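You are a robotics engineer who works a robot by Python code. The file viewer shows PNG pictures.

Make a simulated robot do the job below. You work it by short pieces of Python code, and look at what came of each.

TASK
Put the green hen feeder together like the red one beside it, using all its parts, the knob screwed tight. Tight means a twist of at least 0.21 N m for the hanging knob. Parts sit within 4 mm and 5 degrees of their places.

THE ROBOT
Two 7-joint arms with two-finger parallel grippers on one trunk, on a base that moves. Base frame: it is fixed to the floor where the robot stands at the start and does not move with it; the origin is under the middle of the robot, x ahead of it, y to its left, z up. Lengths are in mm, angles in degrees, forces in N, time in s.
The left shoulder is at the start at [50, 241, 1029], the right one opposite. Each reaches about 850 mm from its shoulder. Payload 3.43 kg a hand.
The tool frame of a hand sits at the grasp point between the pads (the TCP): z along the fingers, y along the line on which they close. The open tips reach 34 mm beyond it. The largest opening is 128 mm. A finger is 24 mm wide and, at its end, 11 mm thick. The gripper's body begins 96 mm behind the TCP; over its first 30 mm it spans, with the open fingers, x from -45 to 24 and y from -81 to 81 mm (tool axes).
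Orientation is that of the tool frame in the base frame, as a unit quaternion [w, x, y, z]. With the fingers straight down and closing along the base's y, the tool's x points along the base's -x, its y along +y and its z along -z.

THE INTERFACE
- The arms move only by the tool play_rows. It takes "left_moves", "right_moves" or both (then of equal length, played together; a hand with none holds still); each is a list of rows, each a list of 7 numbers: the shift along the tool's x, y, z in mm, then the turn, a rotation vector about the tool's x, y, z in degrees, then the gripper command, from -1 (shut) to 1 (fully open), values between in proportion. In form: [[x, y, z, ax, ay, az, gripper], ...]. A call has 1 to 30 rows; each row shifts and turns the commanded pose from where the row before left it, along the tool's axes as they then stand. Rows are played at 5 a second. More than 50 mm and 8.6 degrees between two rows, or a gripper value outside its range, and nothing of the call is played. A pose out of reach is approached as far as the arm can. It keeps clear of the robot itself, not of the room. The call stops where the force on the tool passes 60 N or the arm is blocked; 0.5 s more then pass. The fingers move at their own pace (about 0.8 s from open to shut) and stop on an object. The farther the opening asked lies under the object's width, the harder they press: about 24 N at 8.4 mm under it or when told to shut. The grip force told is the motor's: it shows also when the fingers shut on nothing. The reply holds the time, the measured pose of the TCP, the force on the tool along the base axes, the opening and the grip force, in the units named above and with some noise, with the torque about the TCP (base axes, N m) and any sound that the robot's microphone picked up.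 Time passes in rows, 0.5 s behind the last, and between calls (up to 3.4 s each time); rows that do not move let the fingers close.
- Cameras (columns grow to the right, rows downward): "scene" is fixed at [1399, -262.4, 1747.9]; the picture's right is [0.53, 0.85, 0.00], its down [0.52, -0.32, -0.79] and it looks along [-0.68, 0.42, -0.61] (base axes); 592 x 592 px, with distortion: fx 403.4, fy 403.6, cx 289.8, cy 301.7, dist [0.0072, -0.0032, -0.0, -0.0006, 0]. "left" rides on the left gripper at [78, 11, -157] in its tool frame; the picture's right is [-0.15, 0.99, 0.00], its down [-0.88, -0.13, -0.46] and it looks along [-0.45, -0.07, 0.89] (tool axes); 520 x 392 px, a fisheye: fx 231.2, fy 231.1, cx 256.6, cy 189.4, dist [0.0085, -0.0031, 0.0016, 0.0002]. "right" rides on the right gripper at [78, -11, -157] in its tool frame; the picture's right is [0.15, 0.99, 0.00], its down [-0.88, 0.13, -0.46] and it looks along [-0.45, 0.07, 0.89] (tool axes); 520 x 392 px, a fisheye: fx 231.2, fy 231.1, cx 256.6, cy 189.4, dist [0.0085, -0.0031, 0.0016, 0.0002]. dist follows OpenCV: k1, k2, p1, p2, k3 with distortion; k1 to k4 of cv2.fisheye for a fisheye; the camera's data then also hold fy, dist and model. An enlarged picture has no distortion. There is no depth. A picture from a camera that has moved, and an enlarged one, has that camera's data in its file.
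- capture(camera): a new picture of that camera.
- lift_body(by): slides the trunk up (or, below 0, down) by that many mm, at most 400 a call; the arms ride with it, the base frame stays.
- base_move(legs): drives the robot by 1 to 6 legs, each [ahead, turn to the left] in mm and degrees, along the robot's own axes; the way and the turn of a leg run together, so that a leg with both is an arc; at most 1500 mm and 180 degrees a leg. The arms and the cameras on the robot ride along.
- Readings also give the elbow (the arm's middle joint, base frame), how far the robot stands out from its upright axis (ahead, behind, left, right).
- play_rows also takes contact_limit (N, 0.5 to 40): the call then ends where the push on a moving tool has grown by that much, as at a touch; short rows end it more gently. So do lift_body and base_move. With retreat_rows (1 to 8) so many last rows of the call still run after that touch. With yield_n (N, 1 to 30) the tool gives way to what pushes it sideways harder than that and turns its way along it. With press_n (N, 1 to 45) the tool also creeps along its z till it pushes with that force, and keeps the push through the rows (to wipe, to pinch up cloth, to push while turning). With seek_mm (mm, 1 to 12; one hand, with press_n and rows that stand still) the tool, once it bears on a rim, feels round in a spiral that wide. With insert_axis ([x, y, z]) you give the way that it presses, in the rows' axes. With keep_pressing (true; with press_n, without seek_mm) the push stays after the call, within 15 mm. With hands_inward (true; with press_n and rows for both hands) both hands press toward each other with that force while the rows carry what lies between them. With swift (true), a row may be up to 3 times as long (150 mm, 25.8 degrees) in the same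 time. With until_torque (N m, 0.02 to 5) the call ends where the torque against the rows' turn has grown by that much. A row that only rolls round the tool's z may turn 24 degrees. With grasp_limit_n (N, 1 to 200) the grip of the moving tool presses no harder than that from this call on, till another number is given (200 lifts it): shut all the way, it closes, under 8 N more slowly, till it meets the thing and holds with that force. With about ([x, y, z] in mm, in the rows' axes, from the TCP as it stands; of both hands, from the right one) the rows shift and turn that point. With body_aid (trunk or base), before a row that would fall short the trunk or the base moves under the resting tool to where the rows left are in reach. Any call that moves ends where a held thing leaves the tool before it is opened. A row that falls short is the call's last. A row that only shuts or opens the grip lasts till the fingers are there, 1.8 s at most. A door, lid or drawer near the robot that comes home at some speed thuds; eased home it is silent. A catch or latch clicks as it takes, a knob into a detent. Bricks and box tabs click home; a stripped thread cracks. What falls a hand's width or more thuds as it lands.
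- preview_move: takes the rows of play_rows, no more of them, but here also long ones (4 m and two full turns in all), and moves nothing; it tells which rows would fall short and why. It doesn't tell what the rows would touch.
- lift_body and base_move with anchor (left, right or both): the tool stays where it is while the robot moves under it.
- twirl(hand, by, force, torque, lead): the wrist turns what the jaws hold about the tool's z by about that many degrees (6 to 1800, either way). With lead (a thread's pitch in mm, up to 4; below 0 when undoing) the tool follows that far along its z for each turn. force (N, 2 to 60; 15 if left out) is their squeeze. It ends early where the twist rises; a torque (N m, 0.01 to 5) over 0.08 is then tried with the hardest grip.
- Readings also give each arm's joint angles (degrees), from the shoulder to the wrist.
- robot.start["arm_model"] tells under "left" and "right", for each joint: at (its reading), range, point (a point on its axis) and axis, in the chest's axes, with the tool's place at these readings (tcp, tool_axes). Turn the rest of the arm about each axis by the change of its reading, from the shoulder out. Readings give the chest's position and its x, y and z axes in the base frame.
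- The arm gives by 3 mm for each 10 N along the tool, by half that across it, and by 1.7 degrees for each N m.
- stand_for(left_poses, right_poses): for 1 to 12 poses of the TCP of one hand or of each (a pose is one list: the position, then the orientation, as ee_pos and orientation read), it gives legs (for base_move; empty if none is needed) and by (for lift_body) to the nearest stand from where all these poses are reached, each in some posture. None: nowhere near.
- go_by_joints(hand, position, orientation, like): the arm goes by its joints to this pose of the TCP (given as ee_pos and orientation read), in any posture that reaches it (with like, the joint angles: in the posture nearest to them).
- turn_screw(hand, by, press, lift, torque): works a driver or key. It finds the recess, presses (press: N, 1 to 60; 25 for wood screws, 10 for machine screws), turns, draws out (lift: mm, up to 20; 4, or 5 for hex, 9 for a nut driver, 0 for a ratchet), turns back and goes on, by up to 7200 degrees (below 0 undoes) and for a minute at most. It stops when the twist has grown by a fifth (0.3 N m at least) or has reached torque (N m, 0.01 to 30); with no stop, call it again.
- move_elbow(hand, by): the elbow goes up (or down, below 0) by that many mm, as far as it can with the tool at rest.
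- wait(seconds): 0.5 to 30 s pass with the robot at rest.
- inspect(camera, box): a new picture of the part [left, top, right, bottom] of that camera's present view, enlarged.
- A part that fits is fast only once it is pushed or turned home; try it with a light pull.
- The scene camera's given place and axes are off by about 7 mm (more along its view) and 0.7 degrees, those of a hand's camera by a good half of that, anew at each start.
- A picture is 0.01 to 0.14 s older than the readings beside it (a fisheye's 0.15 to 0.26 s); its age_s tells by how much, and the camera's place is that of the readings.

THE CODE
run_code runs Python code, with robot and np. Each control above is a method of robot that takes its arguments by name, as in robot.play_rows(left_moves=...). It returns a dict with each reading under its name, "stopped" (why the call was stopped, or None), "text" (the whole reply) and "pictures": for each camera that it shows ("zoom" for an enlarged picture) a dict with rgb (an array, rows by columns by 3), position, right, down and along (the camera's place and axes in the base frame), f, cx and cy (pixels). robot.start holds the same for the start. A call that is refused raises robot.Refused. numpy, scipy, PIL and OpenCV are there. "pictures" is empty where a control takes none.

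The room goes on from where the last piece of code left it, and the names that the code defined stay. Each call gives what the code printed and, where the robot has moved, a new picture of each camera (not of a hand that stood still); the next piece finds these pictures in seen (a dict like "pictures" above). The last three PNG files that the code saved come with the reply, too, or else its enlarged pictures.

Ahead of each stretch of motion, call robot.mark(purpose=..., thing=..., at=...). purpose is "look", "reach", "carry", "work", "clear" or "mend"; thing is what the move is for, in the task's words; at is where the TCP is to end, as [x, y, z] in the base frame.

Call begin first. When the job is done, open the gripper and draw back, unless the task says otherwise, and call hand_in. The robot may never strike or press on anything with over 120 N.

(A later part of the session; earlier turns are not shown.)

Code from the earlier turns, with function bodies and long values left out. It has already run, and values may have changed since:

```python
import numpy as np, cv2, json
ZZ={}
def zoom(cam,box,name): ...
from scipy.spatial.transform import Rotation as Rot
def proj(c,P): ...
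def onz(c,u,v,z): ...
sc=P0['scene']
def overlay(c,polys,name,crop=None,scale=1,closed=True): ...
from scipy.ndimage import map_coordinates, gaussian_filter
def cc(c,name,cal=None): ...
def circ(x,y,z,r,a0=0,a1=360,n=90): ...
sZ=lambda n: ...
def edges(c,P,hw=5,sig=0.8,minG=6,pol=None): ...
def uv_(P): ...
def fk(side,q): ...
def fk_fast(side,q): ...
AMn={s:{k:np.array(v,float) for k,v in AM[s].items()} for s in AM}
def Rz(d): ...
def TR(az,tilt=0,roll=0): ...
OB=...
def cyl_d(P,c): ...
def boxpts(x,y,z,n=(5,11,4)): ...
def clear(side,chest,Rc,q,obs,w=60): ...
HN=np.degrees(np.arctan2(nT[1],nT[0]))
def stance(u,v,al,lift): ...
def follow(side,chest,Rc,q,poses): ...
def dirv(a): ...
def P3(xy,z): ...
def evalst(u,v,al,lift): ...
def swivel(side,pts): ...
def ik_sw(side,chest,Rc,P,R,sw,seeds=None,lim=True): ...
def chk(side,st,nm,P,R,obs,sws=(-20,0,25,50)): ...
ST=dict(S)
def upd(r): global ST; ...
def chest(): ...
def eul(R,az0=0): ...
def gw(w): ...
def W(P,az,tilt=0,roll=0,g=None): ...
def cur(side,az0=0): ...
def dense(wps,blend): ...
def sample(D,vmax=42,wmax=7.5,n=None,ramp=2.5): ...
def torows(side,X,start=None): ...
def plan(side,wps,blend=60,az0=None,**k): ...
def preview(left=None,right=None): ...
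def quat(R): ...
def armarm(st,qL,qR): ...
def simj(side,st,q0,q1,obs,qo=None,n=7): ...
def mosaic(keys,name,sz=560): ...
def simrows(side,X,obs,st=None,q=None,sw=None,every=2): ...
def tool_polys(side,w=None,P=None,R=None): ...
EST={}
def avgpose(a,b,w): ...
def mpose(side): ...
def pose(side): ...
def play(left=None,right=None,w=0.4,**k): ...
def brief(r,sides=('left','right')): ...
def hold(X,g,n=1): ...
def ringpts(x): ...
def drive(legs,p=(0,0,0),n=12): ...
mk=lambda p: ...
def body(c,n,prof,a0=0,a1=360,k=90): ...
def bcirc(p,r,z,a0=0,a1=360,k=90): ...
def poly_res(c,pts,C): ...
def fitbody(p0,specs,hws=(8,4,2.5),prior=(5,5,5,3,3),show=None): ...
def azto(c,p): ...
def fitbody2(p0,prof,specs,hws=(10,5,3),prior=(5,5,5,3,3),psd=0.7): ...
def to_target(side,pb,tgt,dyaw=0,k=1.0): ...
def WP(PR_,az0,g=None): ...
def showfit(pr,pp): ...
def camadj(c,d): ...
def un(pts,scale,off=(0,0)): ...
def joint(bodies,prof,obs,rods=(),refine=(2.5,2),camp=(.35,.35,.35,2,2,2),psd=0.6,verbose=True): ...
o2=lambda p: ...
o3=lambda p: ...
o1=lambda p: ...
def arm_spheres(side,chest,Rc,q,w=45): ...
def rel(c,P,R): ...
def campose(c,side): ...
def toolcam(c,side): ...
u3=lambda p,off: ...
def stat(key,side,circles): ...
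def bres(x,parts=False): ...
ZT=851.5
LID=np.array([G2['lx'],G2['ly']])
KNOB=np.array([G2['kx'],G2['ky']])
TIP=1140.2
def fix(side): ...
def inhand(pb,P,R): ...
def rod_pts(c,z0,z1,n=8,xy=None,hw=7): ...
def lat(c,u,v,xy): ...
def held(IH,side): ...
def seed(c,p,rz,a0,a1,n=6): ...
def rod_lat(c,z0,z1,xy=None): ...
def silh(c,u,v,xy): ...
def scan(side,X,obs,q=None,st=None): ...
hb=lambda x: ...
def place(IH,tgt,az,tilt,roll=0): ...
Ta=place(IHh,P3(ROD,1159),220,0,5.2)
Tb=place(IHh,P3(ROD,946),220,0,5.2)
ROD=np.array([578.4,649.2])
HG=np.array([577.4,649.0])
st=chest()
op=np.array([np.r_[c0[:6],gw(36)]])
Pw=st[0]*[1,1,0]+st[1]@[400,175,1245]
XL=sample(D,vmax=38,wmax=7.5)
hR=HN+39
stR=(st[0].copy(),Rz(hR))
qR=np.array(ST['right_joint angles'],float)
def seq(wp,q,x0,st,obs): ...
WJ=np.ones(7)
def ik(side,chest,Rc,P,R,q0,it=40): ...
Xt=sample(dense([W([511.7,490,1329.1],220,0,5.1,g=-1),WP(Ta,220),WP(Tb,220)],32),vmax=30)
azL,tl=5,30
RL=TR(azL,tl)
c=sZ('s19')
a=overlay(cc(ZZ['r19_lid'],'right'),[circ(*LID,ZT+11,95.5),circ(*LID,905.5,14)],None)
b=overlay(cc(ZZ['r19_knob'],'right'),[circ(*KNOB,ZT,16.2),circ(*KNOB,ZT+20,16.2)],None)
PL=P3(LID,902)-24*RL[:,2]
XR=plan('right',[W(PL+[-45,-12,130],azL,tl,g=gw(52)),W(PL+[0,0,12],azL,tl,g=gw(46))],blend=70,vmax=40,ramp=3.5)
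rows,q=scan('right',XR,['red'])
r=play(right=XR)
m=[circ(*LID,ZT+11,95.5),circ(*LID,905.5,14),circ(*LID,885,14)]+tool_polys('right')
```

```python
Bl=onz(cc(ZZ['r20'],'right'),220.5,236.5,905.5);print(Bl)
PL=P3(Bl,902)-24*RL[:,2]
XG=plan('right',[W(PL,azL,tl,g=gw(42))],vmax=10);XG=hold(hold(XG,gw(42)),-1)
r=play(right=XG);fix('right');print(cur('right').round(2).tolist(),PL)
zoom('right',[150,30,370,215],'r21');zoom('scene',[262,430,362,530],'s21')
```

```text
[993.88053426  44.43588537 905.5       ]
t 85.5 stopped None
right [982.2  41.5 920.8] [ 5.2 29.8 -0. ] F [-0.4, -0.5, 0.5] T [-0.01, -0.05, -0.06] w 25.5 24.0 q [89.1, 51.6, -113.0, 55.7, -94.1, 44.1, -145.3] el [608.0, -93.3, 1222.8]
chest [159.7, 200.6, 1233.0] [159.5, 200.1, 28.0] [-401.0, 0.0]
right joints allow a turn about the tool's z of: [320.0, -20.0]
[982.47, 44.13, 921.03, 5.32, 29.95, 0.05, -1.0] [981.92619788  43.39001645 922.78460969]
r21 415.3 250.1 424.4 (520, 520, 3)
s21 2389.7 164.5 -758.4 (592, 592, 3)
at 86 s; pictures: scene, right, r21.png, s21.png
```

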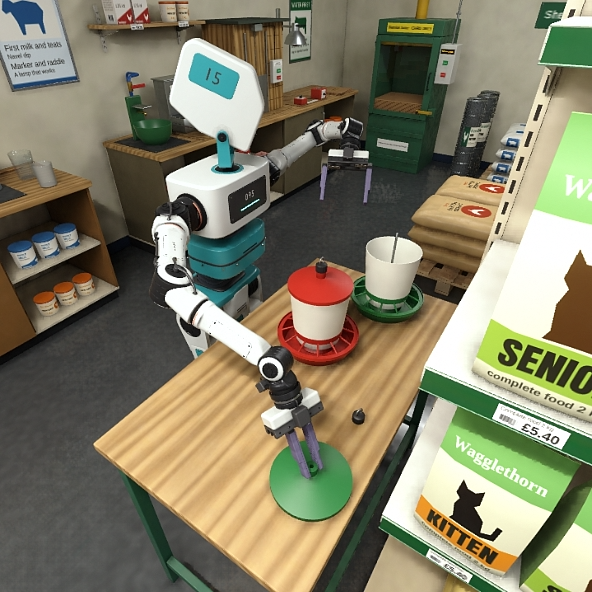

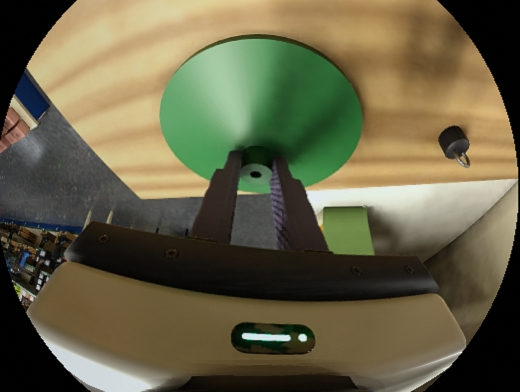

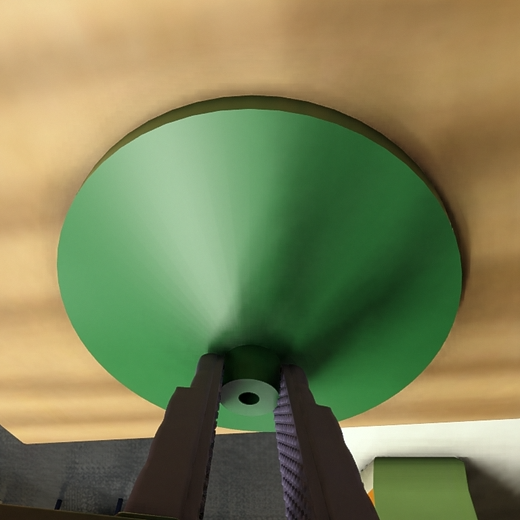

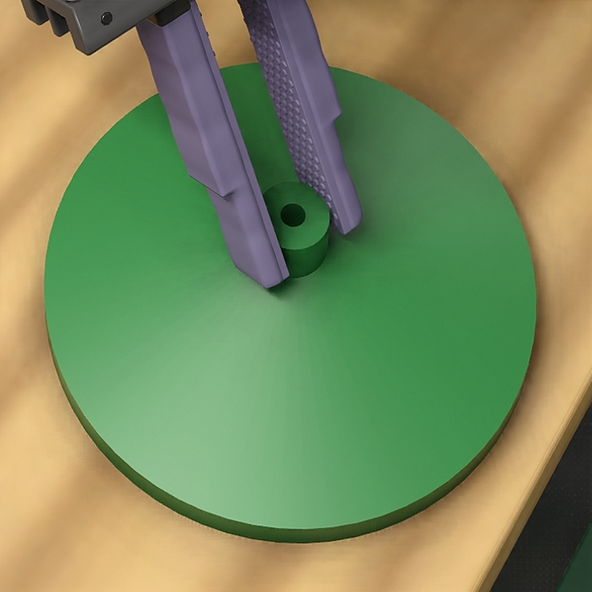

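```python
cs=sZ('s21');cl=cc(ZZ['r21'],'right')
profL={'rt':(95.5,11.3),'rb':(95.5,0),'top':(14,54),'hole':(4.8,54)}
obs=[(cs,0,'lid','rt',[(100,135),(45,280),(100,437)],1),(cs,0,'lid','rt',[(350,72),(470,138),(537,300),(490,430)],1),(cs,0,'lid','rb',[(130,476),(300,543),(450,482)],1),(cs,0,'lid','hole',[(281,215),(293,204),(305,215),(293,227)],1),
(cl,1,'lid','rt',[(57,270),(100,165),(250,109),(400,152),(462,275)],1),(cl,1,'lid','rb',[(140,126),(250,95),(370,120)],1),(cl,1,'lid','hole',[(238,398),(249,392),(259,399),(249,405)],1),(cl,1,'lid','rt',[(60,295),(90,355),(150,402)],1),(cl,1,'lid','rt',[(458,310),(420,375),(360,412)],1)]
Bf,dc,profL=joint({'lid':(np.array([993.5,45.8,ZT,0,0]),(3,3,1,1,1))},profL,obs,camp=(.2,.2,.2,2,2,2),psd=0.5)
Pt,Rt=campose(camadj(ZZ['r21'],dc),'right');IHl=inhand(Bf['lid'],Pt,Rt);print(IHl,Pt)
st=chest();hd=np.degrees(np.arctan2(st[1][1,0],st[1][0,0]));turn=hR-hd;print(hd,turn)
Tp=place(IHl,P3(ROD,1175),62,30);Cc=st[0]*[1,1,0]
Pc=Rz(-turn)@(Tp[0]-Cc)+Cc;Rc_=Rz(-turn)@Tp[1]
c0=cur('right')
XR=plan('right',[W(c0[:3]+[-25,15,200],8,30),WP((Pc,Rc_),20)],blend=120,vmax=38,ramp=3);print(len(XR))
r=preview(right=XR);rows,q=scan('right',XR,['red','hopper'])
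print([round(min(cyl_d(circ(*(x[:3]+TR(*x[3:6])@IHl[0]),96),c).min() for c in OB['red'])) for x in XR])
for h in np.linspace(hd,hR,6):
    s=(st[0],Rz(h));b=Rz(h-hd)@(Pc+Rc_@IHl[0]-Cc)+Cc;print(round(h),clear('right',*s,q,['red','hopper','rod']),round(min(cyl_d(circ(*b,96),c).min() for c in OB['red']+OB['rod']+OB['hopper'])))
```

```text
lid [993.74, 45.43, 851.32, -0.04, -0.0] +- [0.43, 0.32, 0.87, 0.11, 0.13]
cam [0.0, 0.12, -0.0, 0.71, 0.18, 0.35] {'rt': [95.6, 11.2], 'rb': [95.4, 0.0], 'top': [14.0, 54.0], 'hole': [4.7, 54.0]}
[(13, -0.0, 0.2), (18, 0.0, 0.2), (13, -0.1, 0.1), (46, 0.0, 0.1), (22, -0.0, 0.4), (8, 0.0, 0.1), (45, -0.0, 0.1), (9, 0.1, 0.2), (9, 0.0, 0.2)]
(array([25.44381795, -0.29257036, 65.87784076]), array([-4.97724427e-01,  6.79597432e-05, -8.67335224e-01])) [983.03445242  44.77511257 921.1237741 ]
28.282128545667355 35.05274574996545
18
every row is in reach
red [237, 234, 230, 230, 231, 230, 222, 211, 199, 188, 173, 151, 132, 120, 117, 119, 115, 114] fing
hopper [520, 518, 515, 513, 511, 505, 492, 474, 452, 428, 404, 382, 359, 330, 302, 280, 268, 264] fing
shelf [141, 143, 145, 149, 153, 158, 165, 173, 182, 191, 201, 210, 220, 229, 239, 244, 248, 249] fing
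e [0, 0, 0, 0, 0, 0, 0, 0, 0, 0, 0, 0, 0, 0, 0, 0, 0, 0] 
[125.0, 33.0, -100.0, 87.0, -86.0, 83.0, -126.0] 13
[245, 242, 238, 235, 234, 233, 224, 197, 168, 137, 107, 80, 61, 57, 58, 47, 36, 33]
28 {'red': (114, 'fing'), 'hopper': (264, 'fing'), 'rod': (326, 'fing'), 'shelf': (249, 'fing')} 33
35 {'red': (127, 'fing'), 'hopper': (204, 'fing'), 'rod': (256, 'fing'), 'shelf': (232, 'fing')} 33
42 {'red': (137, 'fing'), 'hopper': (154, 'fing'), 'rod': (187, 'fing'), 'shelf': (224, 'fing')} 60
49 {'red': (157, 'fing'), 'hopper': (128, 'fing'), 'rod': (122, 'fing'), 'shelf': (226, 'fing')} 60
56 {'red': (145, 'upper'), 'hopper': (127, 'fing'), 'rod': (74, 'fing'), 'shelf': (238, 'fing')} 38
63 {'red': (119, 'upper'), 'hopper': (127, 'fing'), 'rod': (73, 'fing'), 'shelf': (259, 'fing')} 93
at 86 s; pictures: scene
```

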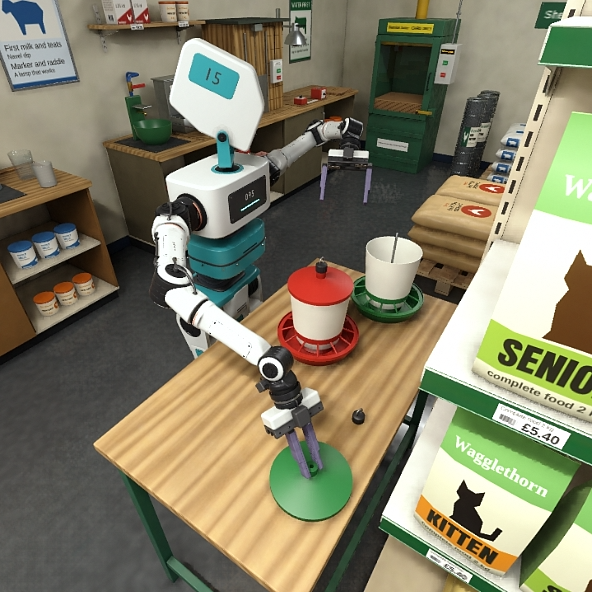

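```python
robot.mark(purpose='carry',thing='green lid',at=place(IHl,P3(ROD,1072),62,30)[0].round().tolist())
r=play(right=XR);assert r['stopped'] is None and ST['right_grip_width']>24
r=upd(robot.base_move(legs=[[0,36]]));EST.clear();brief(r);fix('right');fix('left')
print(held(IHl,'right').round(2).tolist(),ROD)
cl=cc(seen['left'],'left') if False else cc(r['pictures']['left'],'left');uvl=proj(cl,[P3(ROD,1150)])[0];print(uvl)
def boxat(c,P,h):
    u,v=proj(c,[P])[0];return [int(u-h),int(v-h),int(u+h),int(v+h)]
zoom('left',boxat(cl,P3(ROD,1160),55),'l22');zoom('scene',boxat(sc,P3(ROD,1165),42),'s22');zoom('right',[150,0,370,215],'r22')
```

```text
t 89.5 stopped None
right [ 748.7  321.1 1244.2] [26.8 30.1 -0.1] F [-0.9, -0.3, -0.5] T [-0.02, 0.03, 0.01] w 25.5 23.4 q [125.8, 33.9, -100.9, 87.9, -85.3, 82.9, -125.5] el [584.4, -23.0, 1383.5]
chest [158.4, 200.9, 1229.9] [159.5, 200.1, 28.0] [-401.0, 0.0]
right joints allow a turn about the tool's z of: [300.0, -40.0]
t 92.0 stopped None
left [ 166.5  633.  1242.1] [-5.  50.3 -0. ] F [-0.1, -0.4, 0.6] T [-0.01, -0.03, -0.03] w 126.2 0.0 q [145.0, 73.9, -118.3, 118.7, -42.8, 59.7, 151.0] el [-277.7, 531.4, 1307.4]
right [ 557.6  649.8 1244.4] [63.7 30.2 -0.2] F [0.2, 0.3, -1.1] T [0.03, 0.0, 0.0] w 25.5 24.6 q [125.7, 34.0, -100.9, 88.0, -85.4, 82.9, -125.5] el [632.9, 280.7, 1384.0]
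chest [158.2, 201.2, 1229.9] [161.8, 199.4, 65.2] [-401.0, 0.0]

[562.26, 659.29, 1173.68, 0.33, 0.09] [578.4 649.2]
Traceback (most recent call last):
  File "code67", line 6, in <module>
    cl=cc(seen['left'],'left') if False else cc(r['pictures']['left'],'left');uvl=proj(cl,[P3(ROD,1150)])[0];print(uvl)
                                                ~~~~~~~~~~~~~^^^^^^^^
KeyError: 'left'
at 92 s; pictures: scene, right, left
```

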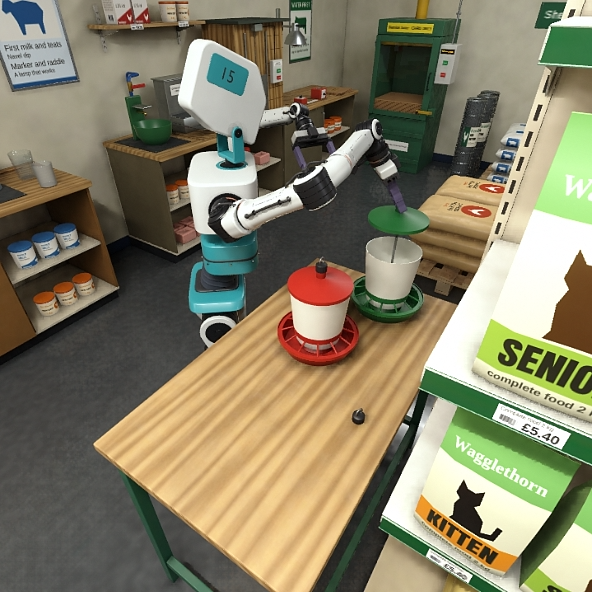

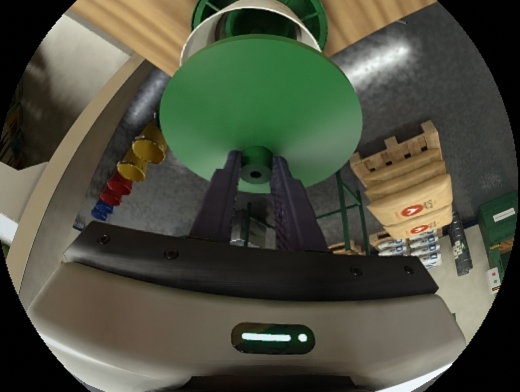

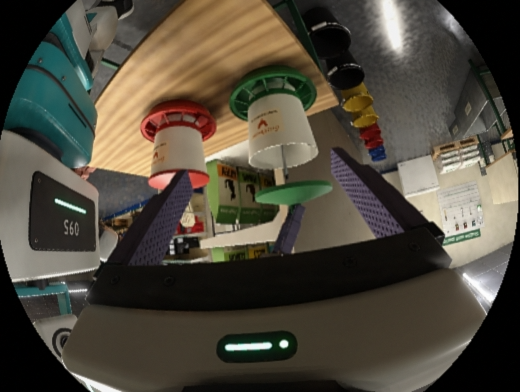

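```python
def boxat(c,P,h):
    u,v=proj(c,[P])[0];return [int(u-h),int(v-h),int(u+h),int(v+h)]
LC=cc(seen['left'],'left')
zoom('left',boxat(LC,P3(ROD,1160),50),'l22');zoom('scene',boxat(sc,P3(ROD,1165),42),'s22');zoom('left',boxat(LC,P3(ROD,1125),16),'l22_tip');zoom('left',boxat(LC,P3(ROD,960),60),'l22_low')
pb=held(IHl,'right');m=[bcirc(pb,*profL[k]) for k in profL]+[np.array([[*ROD,1080],[*ROD,TIP]]),circ(*HG,1081,92)]
overlay(cc(ZZ['l22'],'left'),m,'o1.png',scale=2);overlay(sZ('s22'),m,'o2.png',scale=1.7);mosaic(['l22_tip','l22_low'],'o3.png',520)
```

```text
l22 1134.1 94.5 272.8 (520, 520, 3)
s22 2843.4 -459.5 856.9 (592, 592, 3)
l22_tip 1939.8 9.6 391.5 (520, 520, 3)
l22_low 843.4 169.7 558.0 (520, 520, 3)
at 92 s; pictures: o1.png, o2.png, o3.png
```

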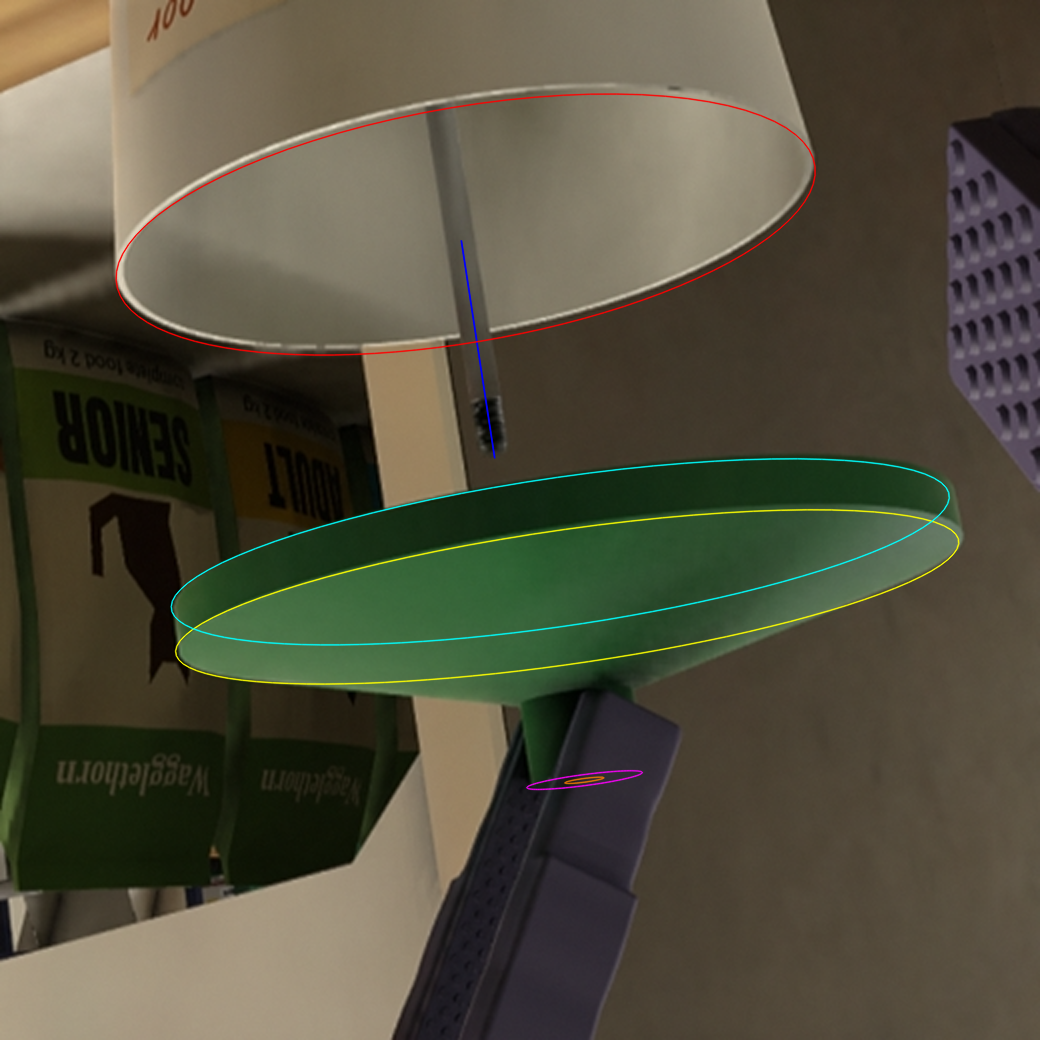

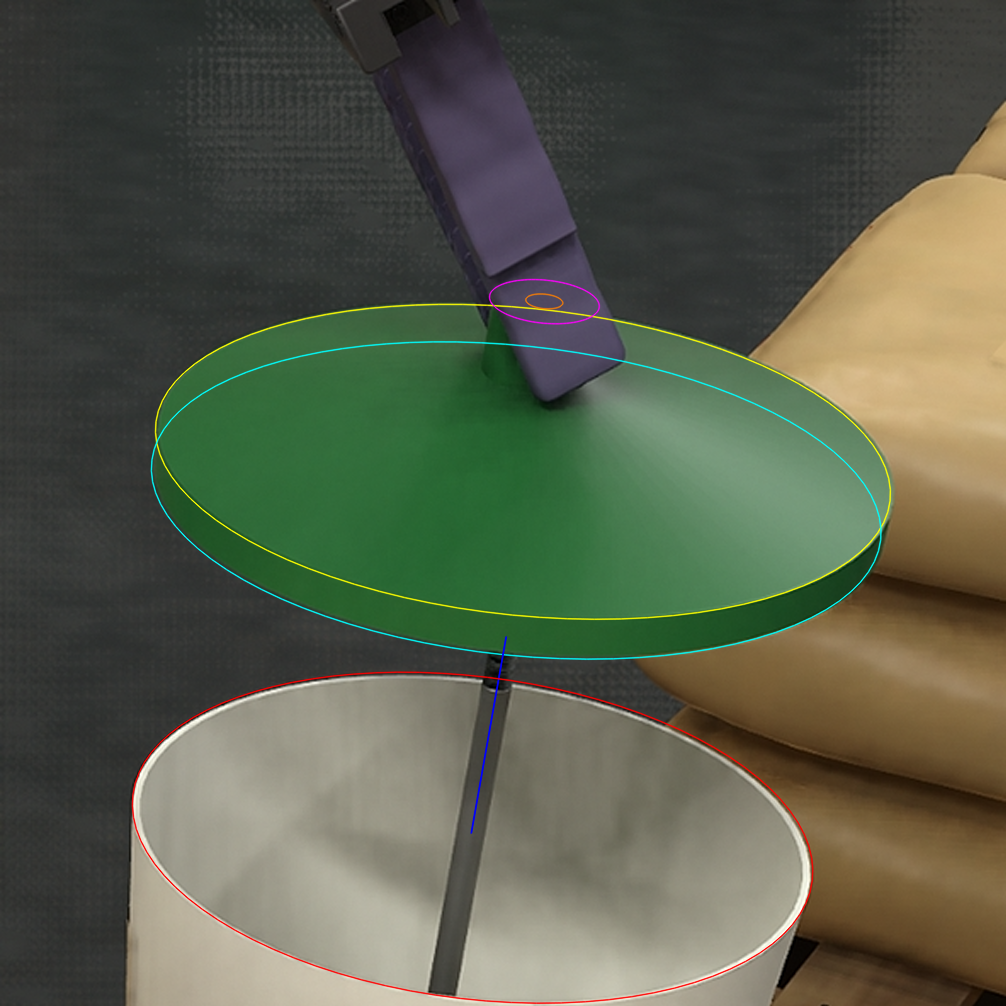

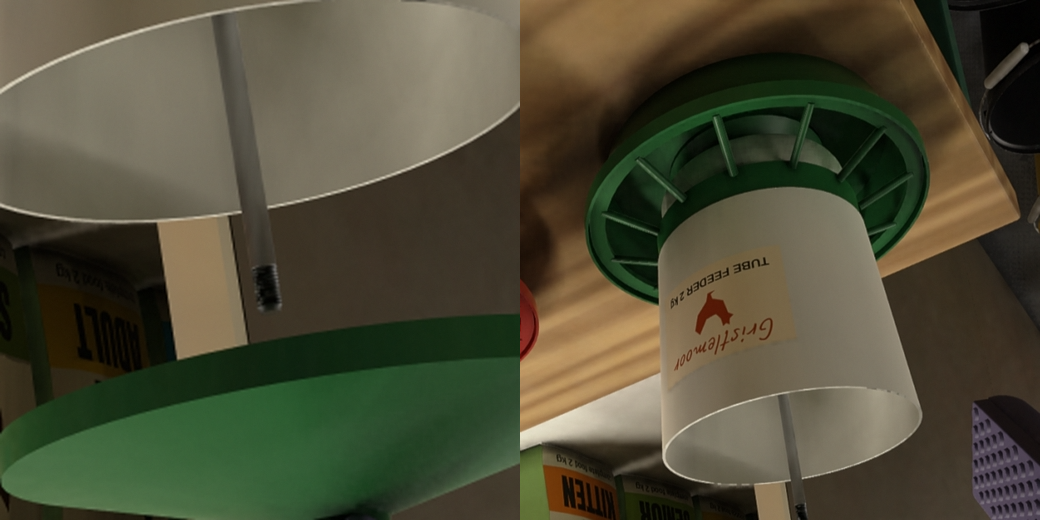

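```python
cl=cc(ZZ['l22'],'left');cs=sZ('s22')
print('rod lat left',rod_lat(cl,1075,1105),rod_lat(cc(ZZ['l22_tip'],'left'),1070,1105),'scene',rod_lat(cs,1075,1110),rod_lat(sZ('s19'),1075,1110))
def fitlid(cs,cl,pb):
    obs=[]
    for c,mv in((cs,0),(cl,0)):
        a=azto(c,pb);obs+=[(c,mv,'lid','rb',seed(c,pb,profL['rb'],a-80,a+80),1),(c,mv,'lid','rt',seed(c,pb,profL['rt'],a-125,a-80),1),(c,mv,'lid','rt',seed(c,pb,profL['rt'],a+80,a+125),1)]
    return joint({'lid':(pb,(3,3,3,1,1))},profL,obs,psd=.15,refine=(4,3,2))[0]['lid']
pf=fitlid(cs,cl,pb);print(pb.round(2))
c0=cur('right',62);Tp=place(IHl,P3(ROD,1118),63.7,30)
XR=plan('right',[WP((Tp[0]+[0,0,38],Tp[1]),62),WP(Tp,62)],blend=14,vmax=18);print(len(XR));rows,q=scan('right',XR,['red'])
r=play(right=XR);fix('right');pb=held(IHl,'right');print(pb.round(2).tolist())
zoom('left',boxat(LC,P3(ROD,1130),50),'l23');zoom('scene',boxat(sc,P3(ROD,1125),42),'s23')
cl=cc(ZZ['l23'],'left');cs=sZ('s23');pf=fitlid(cs,cl,pb)
m=[bcirc(pf,*profL[k]) for k in profL]+[np.array([[*ROD,1040],[*ROD,TIP]])]
mosaic([overlay(cl,m,None),overlay(cs,m,None)],'o1.png',700);print('bore - rod',bcirc(pf,0,32,k=2)[0]-P3(ROD,TIP))
```

```text
rod lat left (array([ 3.67, -4.07]), -0.2) (array([ 3.85, -3.96]), -0.06) scene (array([ 4.11, -3.66]), 0.23) (array([ 4.3 , -3.55]), 0.37)
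lid [561.94, 660.43, 1173.39, 0.06, -0.0] +- [0.18, 0.15, 0.15, 0.07, 0.08]
cam [0.0, 0.0, 0.0, 0.0, 0.0, 0.0] {'rt': [95.8, 11.2], 'rb': [95.5, 0.0], 'top': [14.0, 54.0], 'hole': [4.7, 54.0]}
[(26, -0.0, 0.2), (7, 0.2, 0.2), (7, 0.8, 0.4), (26, -0.0, 0.4), (7, -1.0, 0.3), (7, -0.0, 0.3)]
[5.62260e+02 6.59290e+02 1.17368e+03 3.30000e-01 9.00000e-02]
6
red [113, 111, 108, 103, 101, 100] upper
shelf [267, 263, 259, 258, 258, 258] fing
e [0, 0, 0, 0, 0, 0] 
[122.0, 39.0, -104.0, 96.0, -90.0, 78.0, -122.0] 13
t 94.1 stopped None
right [ 574.   642.3 1187. ] [63.7 30.2 -0.2] F [-0.2, 0.7, -0.7] T [0.01, 0.02, 0.03] w 25.5 23.6 q [121.4, 39.3, -103.2, 95.4, -90.5, 78.1, -122.6] el [652.0, 268.1, 1357.8]
chest [158.4, 201.1, 1229.9] [161.8, 199.3, 65.2] [-401.0, 0.0]
right joints allow a turn about the tool's z of: [290.0, -50.0]
[579.05, 652.28, 1117.2, 0.33, 0.0]
l23 1131.4 104.1 331.5 (520, 520, 3)
s23 2843.4 -445.5 779.9 (592, 592, 3)
lid [579.5, 650.82, 1118.29, -0.0, -0.01] +- [0.17, 0.14, 0.16, 0.08, 0.08]
cam [0.0, -0.0, -0.0, -0.0, 0.0, 0.0] {'rt': [95.7, 11.2], 'rb': [95.5, 0.0], 'top': [14.0, 54.0], 'hole': [4.7, 54.0]}
[(26, -0.0, 0.1), (7, 0.0, 0.2), (7, 0.7, 0.4), (25, 0.0, 0.3), (7, -0.7, 0.2), (7, -0.2, 0.4)]
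bore - rod [ 1.09636544  1.62520819 10.08513182]
at 94 s; pictures: scene, right, l23.png, s23.png, o1.png
```

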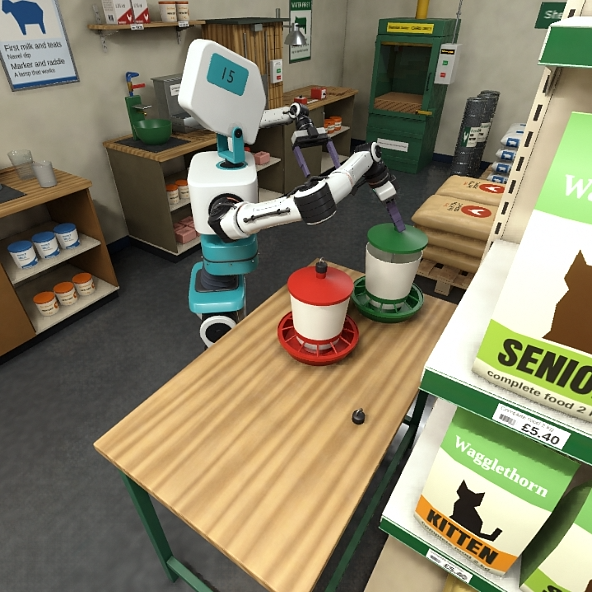

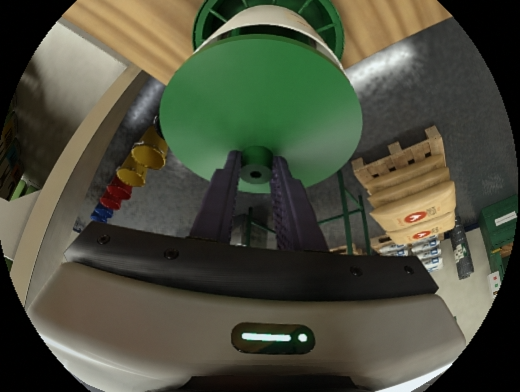

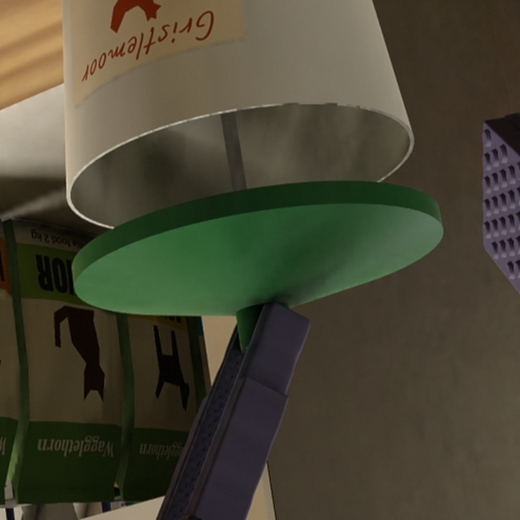

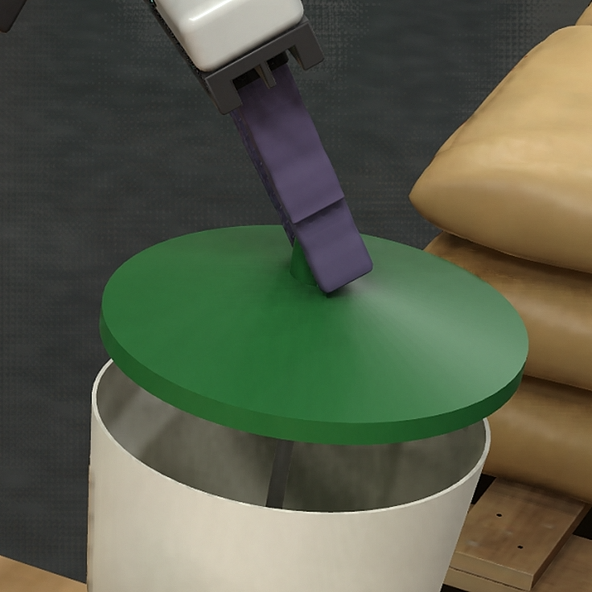

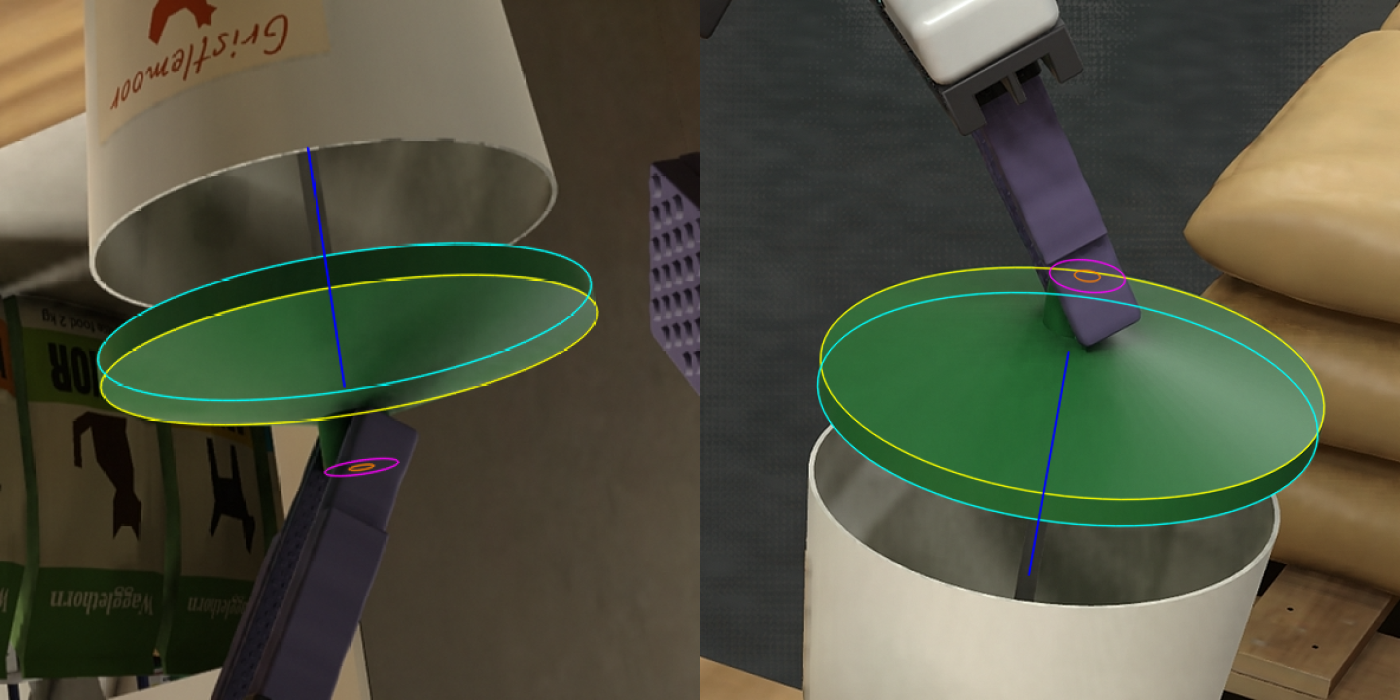

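```python
def side_off(c,pb,prof,specs,zb,rodlat):
    a=azto(c,pb);obs=[(c,0,'b',k,seed(c,pb,prof[k],a+a0,a+a1),1) for k,a0,a1 in specs]
    p=joint({'b':(pb,(3,3,3,.5,.5))},prof,obs,psd=.3,refine=(4,3,2),verbose=False)[0]['b']
    P=bcirc(p,0,zb,k=2)[0];u,v=proj(c,[P])[0];l,t=lat(c,u,v,ROD);return l-rodlat,t,p
spL=[('rb',-80,80),('rt',-125,-80),('rt',80,125)]
a1=side_off(cl,pf,profL,spL,32,-0.1);a2=side_off(cs,pf,profL,spL,32,0.3);print(a1,a2)
off=np.linalg.solve(np.array([a1[1],a2[1]]),[a1[0],a2[0]]);print('offset',off)
print(rod_lat(cl,1050,1075),rod_lat(cs,1045,1070))
```

```text
(1.4991017131394426, array([0.00896112, 0.99995985]), array([ 5.78231706e+02,  6.50575649e+02,  1.11845907e+03, -4.35817291e-02,
        1.35201848e-01])) (-2.2730205382942357, array([-0.74398593, -0.66819529]), array([5.80039042e+02, 6.50394033e+02, 1.11888662e+03, 1.45897820e-01,
       2.45392529e-02]))
offset [1.72261684 1.4837247 ]
(array([ 3.07, -4.8 ]), -0.86) (array([ 4.12, -3.42]), 0.35)
at 94 s; pictures: none, as the robot has not moved
```

```python
c0=cur('right',62)
XR=np.array([c0+[-1.6,-1.6,-d,0,0,0,0] for d in (2,5,8,11,14,18,23,28,33,37,41,44,47,50,52)])
r=play(right=XR,contact_limit=5);fix('right');pb=held(IHl,'right');print(pb.round(2).tolist())
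zoom('left',boxat(LC,P3(ROD,1100),50),'l24');zoom('scene',boxat(sc,P3(ROD,1095),42),'s24');zoom('right',[225,140,290,205],'r24')
```

```text
t 96.1 stopped stopped in row 7 (right hand): the force on the tool changed by as much as was asked; the commanded pose now lies on the row's line, as far along as the tool got
right [ 570.6  639.7 1173.5] [63.8 30.1  0. ] F [0.1, -0.2, -1.3] T [0.02, 0.02, -0.01] w 25.5 23.8 q [120.3, 39.7, -103.6, 97.4, -92.1, 77.2, -120.6] el [658.1, 267.6, 1353.2]
chest [158.4, 201.0, 1229.9] [161.8, 199.3, 65.2] [-401.0, 0.0]
right joints allow a turn about the tool's z of: [290.0, -50.0]
stopped in row 7 (right hand): the force on the tool changed by as much as was asked; the commanded pose now lies on the row's line, as far along as the tool got
[577.94, 649.35, 1103.96, 0.34, -0.19]
l24 1123.2 109.0 389.7 (520, 520, 3)
s24 2843.4 -438.6 716.2 (592, 592, 3)
r24 1811.5 252.7 395.9 (520, 520, 3)
at 96 s; pictures: scene, right, l24.png, s24.png, r24.png
```

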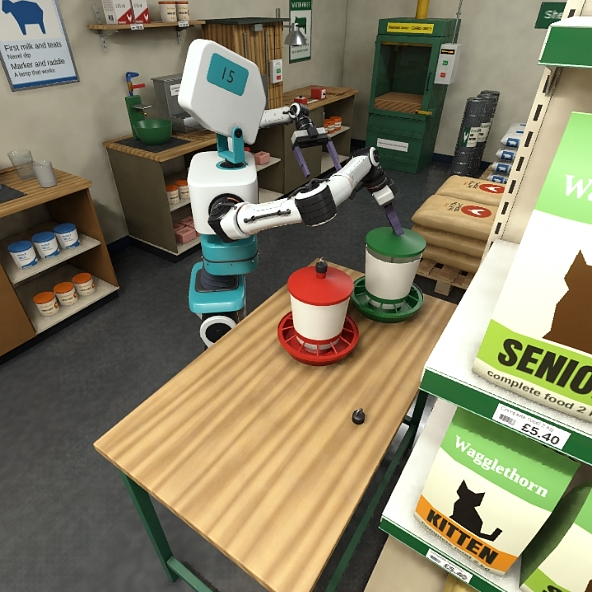

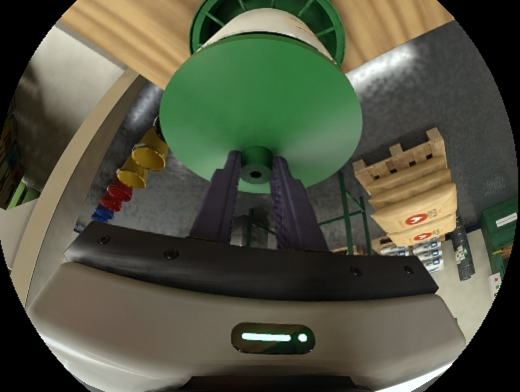

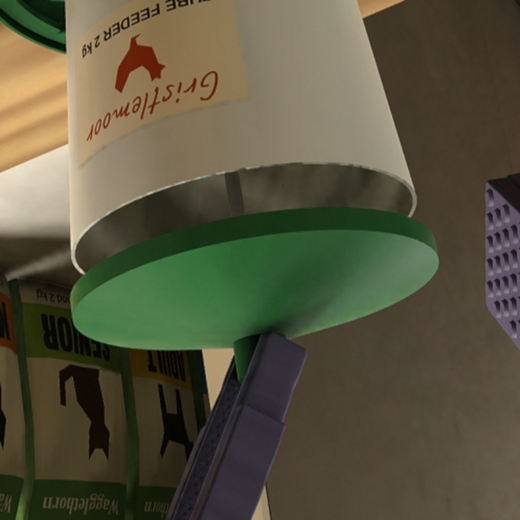

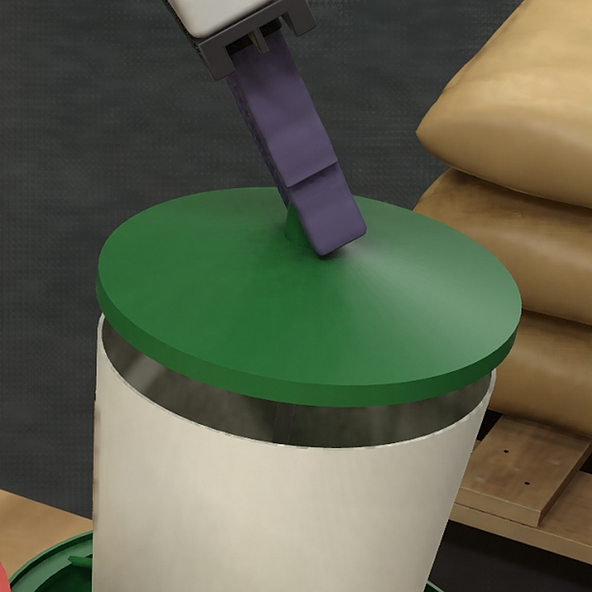

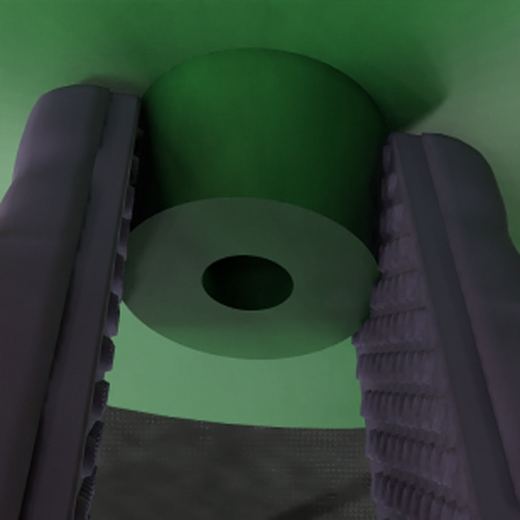

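```python
cl=cc(ZZ['l24'],'left');cs=sZ('s24');pf=pb+[0,-.5,1,-.3,.1]
a1=side_off(cl,pf,profL,spL,32,-0.1);a2=side_off(cs,pf,profL,spL,32,0.3);print(a1,a2)
off=np.linalg.solve(np.array([a1[1],a2[1]]),[a1[0],a2[0]]);print('offset',off)
print(rod_lat(cl,1045,1062),rod_lat(cs,1040,1055))
for k,nm in(('l23','left'),('l24','left'),('s23','scene'),('s24','scene')):
    c=cc(ZZ[k],nm);v=c['position'][:2]-HG;t=np.array([-v[1],v[0]])/np.linalg.norm(v);out=[]
    for s in(-1,1):
        e=edges(c,np.array([[*(HG+s*t*(92-(1081-z)*.092)*1.02),z] for z in np.linspace(1020,1060,8)]),hw=8)
        out.append(round(float(np.median([lat(c,*p,HG)[0] for p in e])),2))
    print(k,out,np.mean(out))
```

```text
(0.18655763550070717, array([0.01105845, 0.99993885]), array([ 5.74963968e+02,  6.49231430e+02,  1.10405043e+03, -1.67498352e-01,
       -6.74015280e-02])) (1.0552808802664913, array([-0.74216473, -0.67021751]), array([ 5.77597058e+02,  6.48193490e+02,  1.10503148e+03,  9.25343428e-02,
       -1.20981501e-01]))
offset [-1.60642173  0.20433466]
(array([ 2.86, -4.87]), -1.01) (array([ 4.93, -3.42]), 0.76)
l23 [88.36, -89.32] -0.4799999999999969
l24 [88.36, -89.79] -0.7150000000000034
s23 [88.8, -88.3] 0.25
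s24 [89.39, -87.62] 0.884999999999998
at 96 s; pictures: none, as the robot has not moved
```

```python
c0=cur('right',62)
XR=np.array([c0+[1.2,-.1,-d,0,0,0,0] for d in (1.5,4,7,11,15,19,23,26,29,32,34,36,38)])
r=play(right=XR,contact_limit=6);fix('right');pb=held(IHl,'right');print(pb.round(2).tolist())
zoom('left',boxat(LC,P3(ROD,1090),50),'l25');zoom('scene',boxat(sc,P3(ROD,1085),42),'s25');zoom('right',[225,140,290,205],'r25')
```

```text
t 99.4 stopped stopped in row 13 (right hand): the force on the tool changed by as much as was asked; the commanded pose now lies on the row's line, as far along as the tool got
right [ 573.7  638.9 1141.5] [63.6 29.9 -0.1] F [0.1, -0.6, 0.4] T [0.07, -0.03, -0.01] w 25.5 24.1 q [117.2, 40.7, -104.9, 99.6, -95.3, 74.6, -118.5] el [660.4, 268.6, 1335.0]
chest [158.3, 201.0, 1229.8] [161.8, 199.4, 65.2] [-401.0, 0.0]
right joints allow a turn about the tool's z of: [290.0, -50.0]
stopped in row 13 (right hand): the force on the tool changed by as much as was asked; the commanded pose now lies on the row's line, as far along as the tool got
[579.31, 649.19, 1072.15, 0.17, -0.0]
l25 1121.9 114.2 405.8 (520, 520, 3)
s25 2843.4 -431.6 702.3 (592, 592, 3)
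r25 1811.5 252.7 395.9 (520, 520, 3)
at 99 s; pictures: scene, right, l25.png, s25.png, r25.png
```

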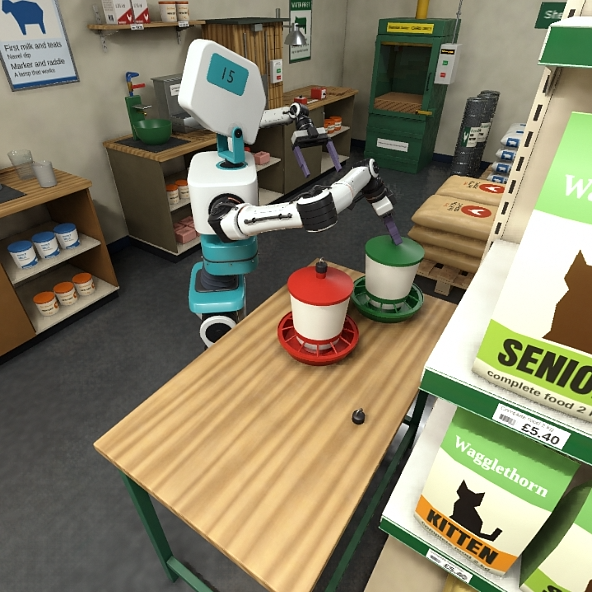

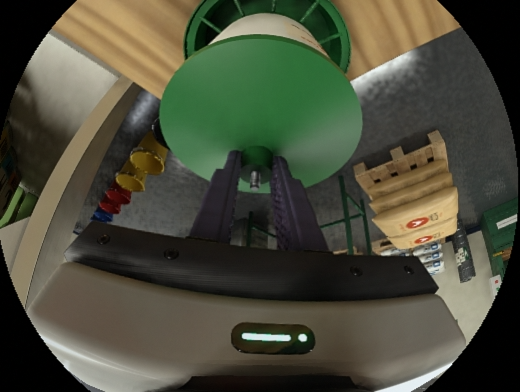

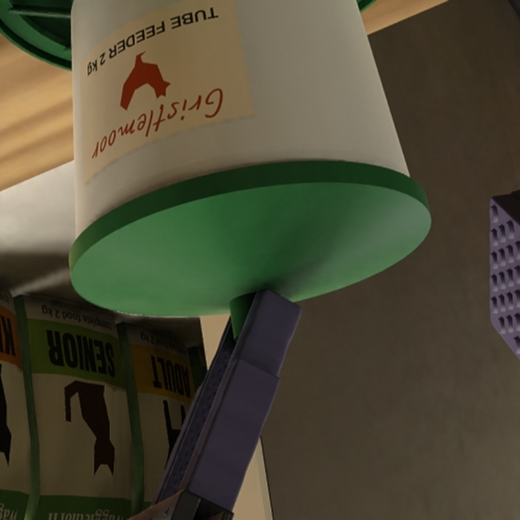

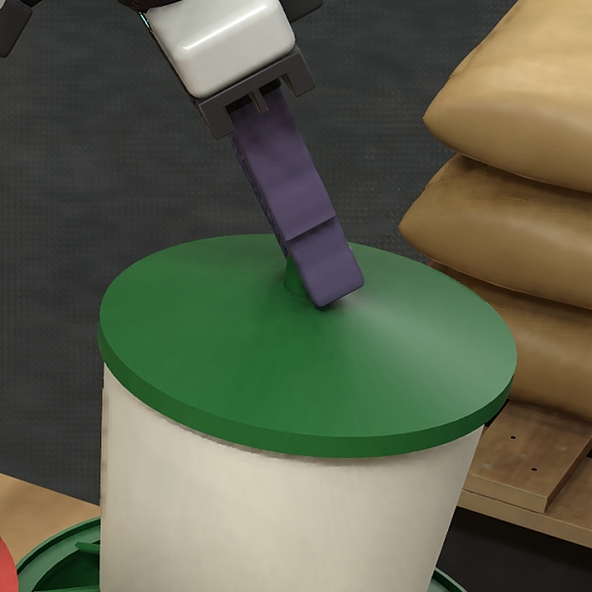

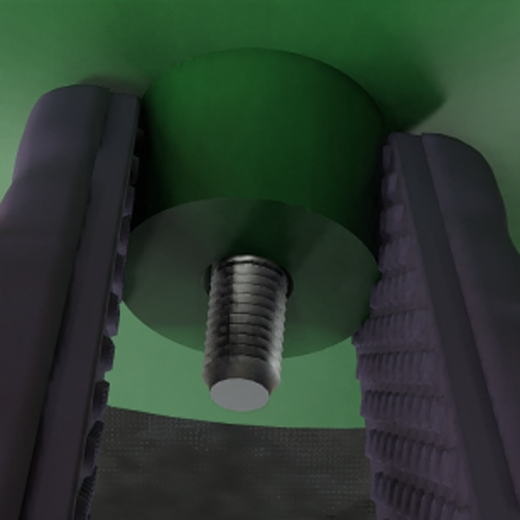

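```python
c=cc(ZZ['r25'],'right');zz=np.linspace(1127,1138,200);v=(c['position'][:2]-ROD);v/=np.linalg.norm(v)
pb=held(IHl,'right');uvp=proj(c,np.array([[*(pb[:2]+3.8*v),z] for z in zz]));g=ZZ['r25']['rgb'].astype(float).mean(2)
s=np.mean([map_coordinates(g,[uvp[:,1],uvp[:,0]+d],order=1) for d in range(-14,15,2)],0);s=s-gaussian_filter(s,15)
ps=np.linspace(0.9,2.6,171);print('pitch',ps[np.argmax([abs(np.sum(s*np.exp(2j*np.pi*zz/p))) for p in ps])])
OB['hopper']=[(*HG,96,847,1085),(*HG,50,1085,1100),(*ROD,14,1100,1127)]
c0=cur('right',62);op=np.array([np.r_[c0[:6],gw(48)]])
azK=8;PK=P3(KNOB,ZT+2.5+34)
D=dense([op[-1],W(c0[:3]+[-5,-15,95],c0[3],28),W(PK+[-25,30,260],azK+5,3,g=gw(54)),W(PK+[0,0,130],azK,0),W(PK+[0,0,16],azK,0)],[55,130,50])
XR=sample(D,vmax=42,ramp=3.5);print(len(XR));r=preview(right=XR);rows,q=scan('right',XR,['red','hopper','rod'])
```

```text
pitch 1.24
23
every row is in reach
red [87, 92, 100, 111, 116, 119, 123, 110, 101, 97, 96, 100, 110, 126, 136, 135, 134, 133, 132, 130, 128, 125, 124] upper
hopper [12, 16, 35, 63, 68, 79, 91, 97, 117, 146, 179, 215, 252, 289, 319, 339, 346, 350, 353, 355, 355, 355, 355] fing
rod [25, 25, 31, 53, 60, 77, 107, 143, 182, 221, 260, 289, 321, 354, 386, 413, 428, 438, 445, 446, 446, 446, 446] fing
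shelf [258, 260, 264, 263, 253, 243, 234, 224, 215, 206, 194, 179, 163, 146, 130, 116, 109, 105, 103, 102, 102, 102, 102] body
e [0, 0, 0, 0, 0, 0, 0, 0, 0, 0, 0, 0, 0, 0, 0, 0, 0, 0, 0, 0, 0, 0, 0] 
[106.0, 83.0, -128.0, 63.0, -78.0, 71.0, -145.0] 20
at 99 s; pictures: scene
```

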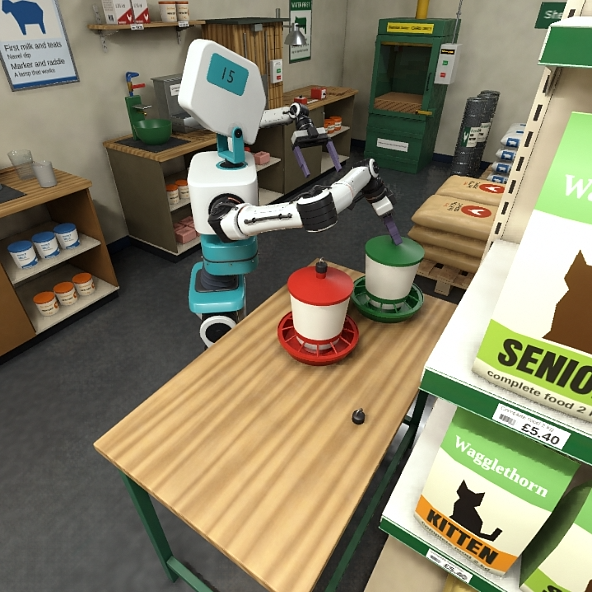

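```python
robot.mark(purpose='clear',thing='green lid',at=c0[:3].round().tolist())
r=play(right=op)
robot.mark(purpose='reach',thing='hanging knob',at=PK.round().tolist())
r=play(right=XR);fix('right');print(cur('right').round(2).tolist(),PK)
zoom('right',[200,100,320,220],'r26');zoom('scene',[330,380,390,440],'s26');zoom('scene',boxat(sc,P3(ROD,1125),15),'s26_tip');zoom('left',boxat(LC,P3(ROD,1125),16),'l26_tip')
m=[circ(*KNOB,ZT,16.2),circ(*KNOB,ZT+20,16.2)]+tool_polys('right')
mosaic([overlay(cc(ZZ['r26'],'right'),m,None),overlay(sZ('s26'),m,None)],'o1.png',592)
m=[np.array([[*ROD,1126],[*ROD,TIP]]),circ(*ROD,1126.2,14)]
mosaic([overlay(sZ('s26_tip'),m,None),overlay(cc(ZZ['l26_tip'],'left'),m,None)],'o2.png',592)
```

```text
t 100.1 stopped None
right [ 571.8  638.9 1139.7] [63.6 29.9 -0.1] F [-0.2, 0.4, 0.1] T [0.02, 0.01, -0.03] w 48.2 0.2 q [117.2, 40.6, -104.9, 99.6, -95.4, 74.6, -118.4] el [660.4, 268.6, 1335.0]
chest [158.3, 201.1, 1229.9] [161.8, 199.4, 65.2] [-401.0, 0.0]
right joints allow a turn about the tool's z of: [290.0, -50.0]
t 105.3 stopped None
right [923.4 245.7 905.2] [8.3 0.1 0.2] F [-0.1, -0.3, 0.2] T [-0.02, -0.03, -0.01] w 53.8 0.0 q [101.5, 83.3, -122.0, 63.0, -79.3, 72.5, -145.2] el [699.4, 66.5, 1227.0]
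chest [158.1, 200.2, 1227.8] [161.8, 199.3, 65.2] [-401.0, 0.0]
right joints allow a turn about the tool's z of: [310.0, -20.0]
[923.72, 246.28, 903.74, 8.23, 0.03, 0.24, -0.16] [921.7 245.5 888. ]
r26 930.2 244.5 390.5 (520, 520, 3)
s26 3980.7 -396.6 -771.7 (592, 592, 3)
s26_tip 6317.3 -1351.4 1371.2 (592, 592, 3)
l26_tip 1939.8 9.6 391.5 (520, 520, 3)
at 105 s; pictures: scene, right, l26_tip.png, o1.png, o2.png
```

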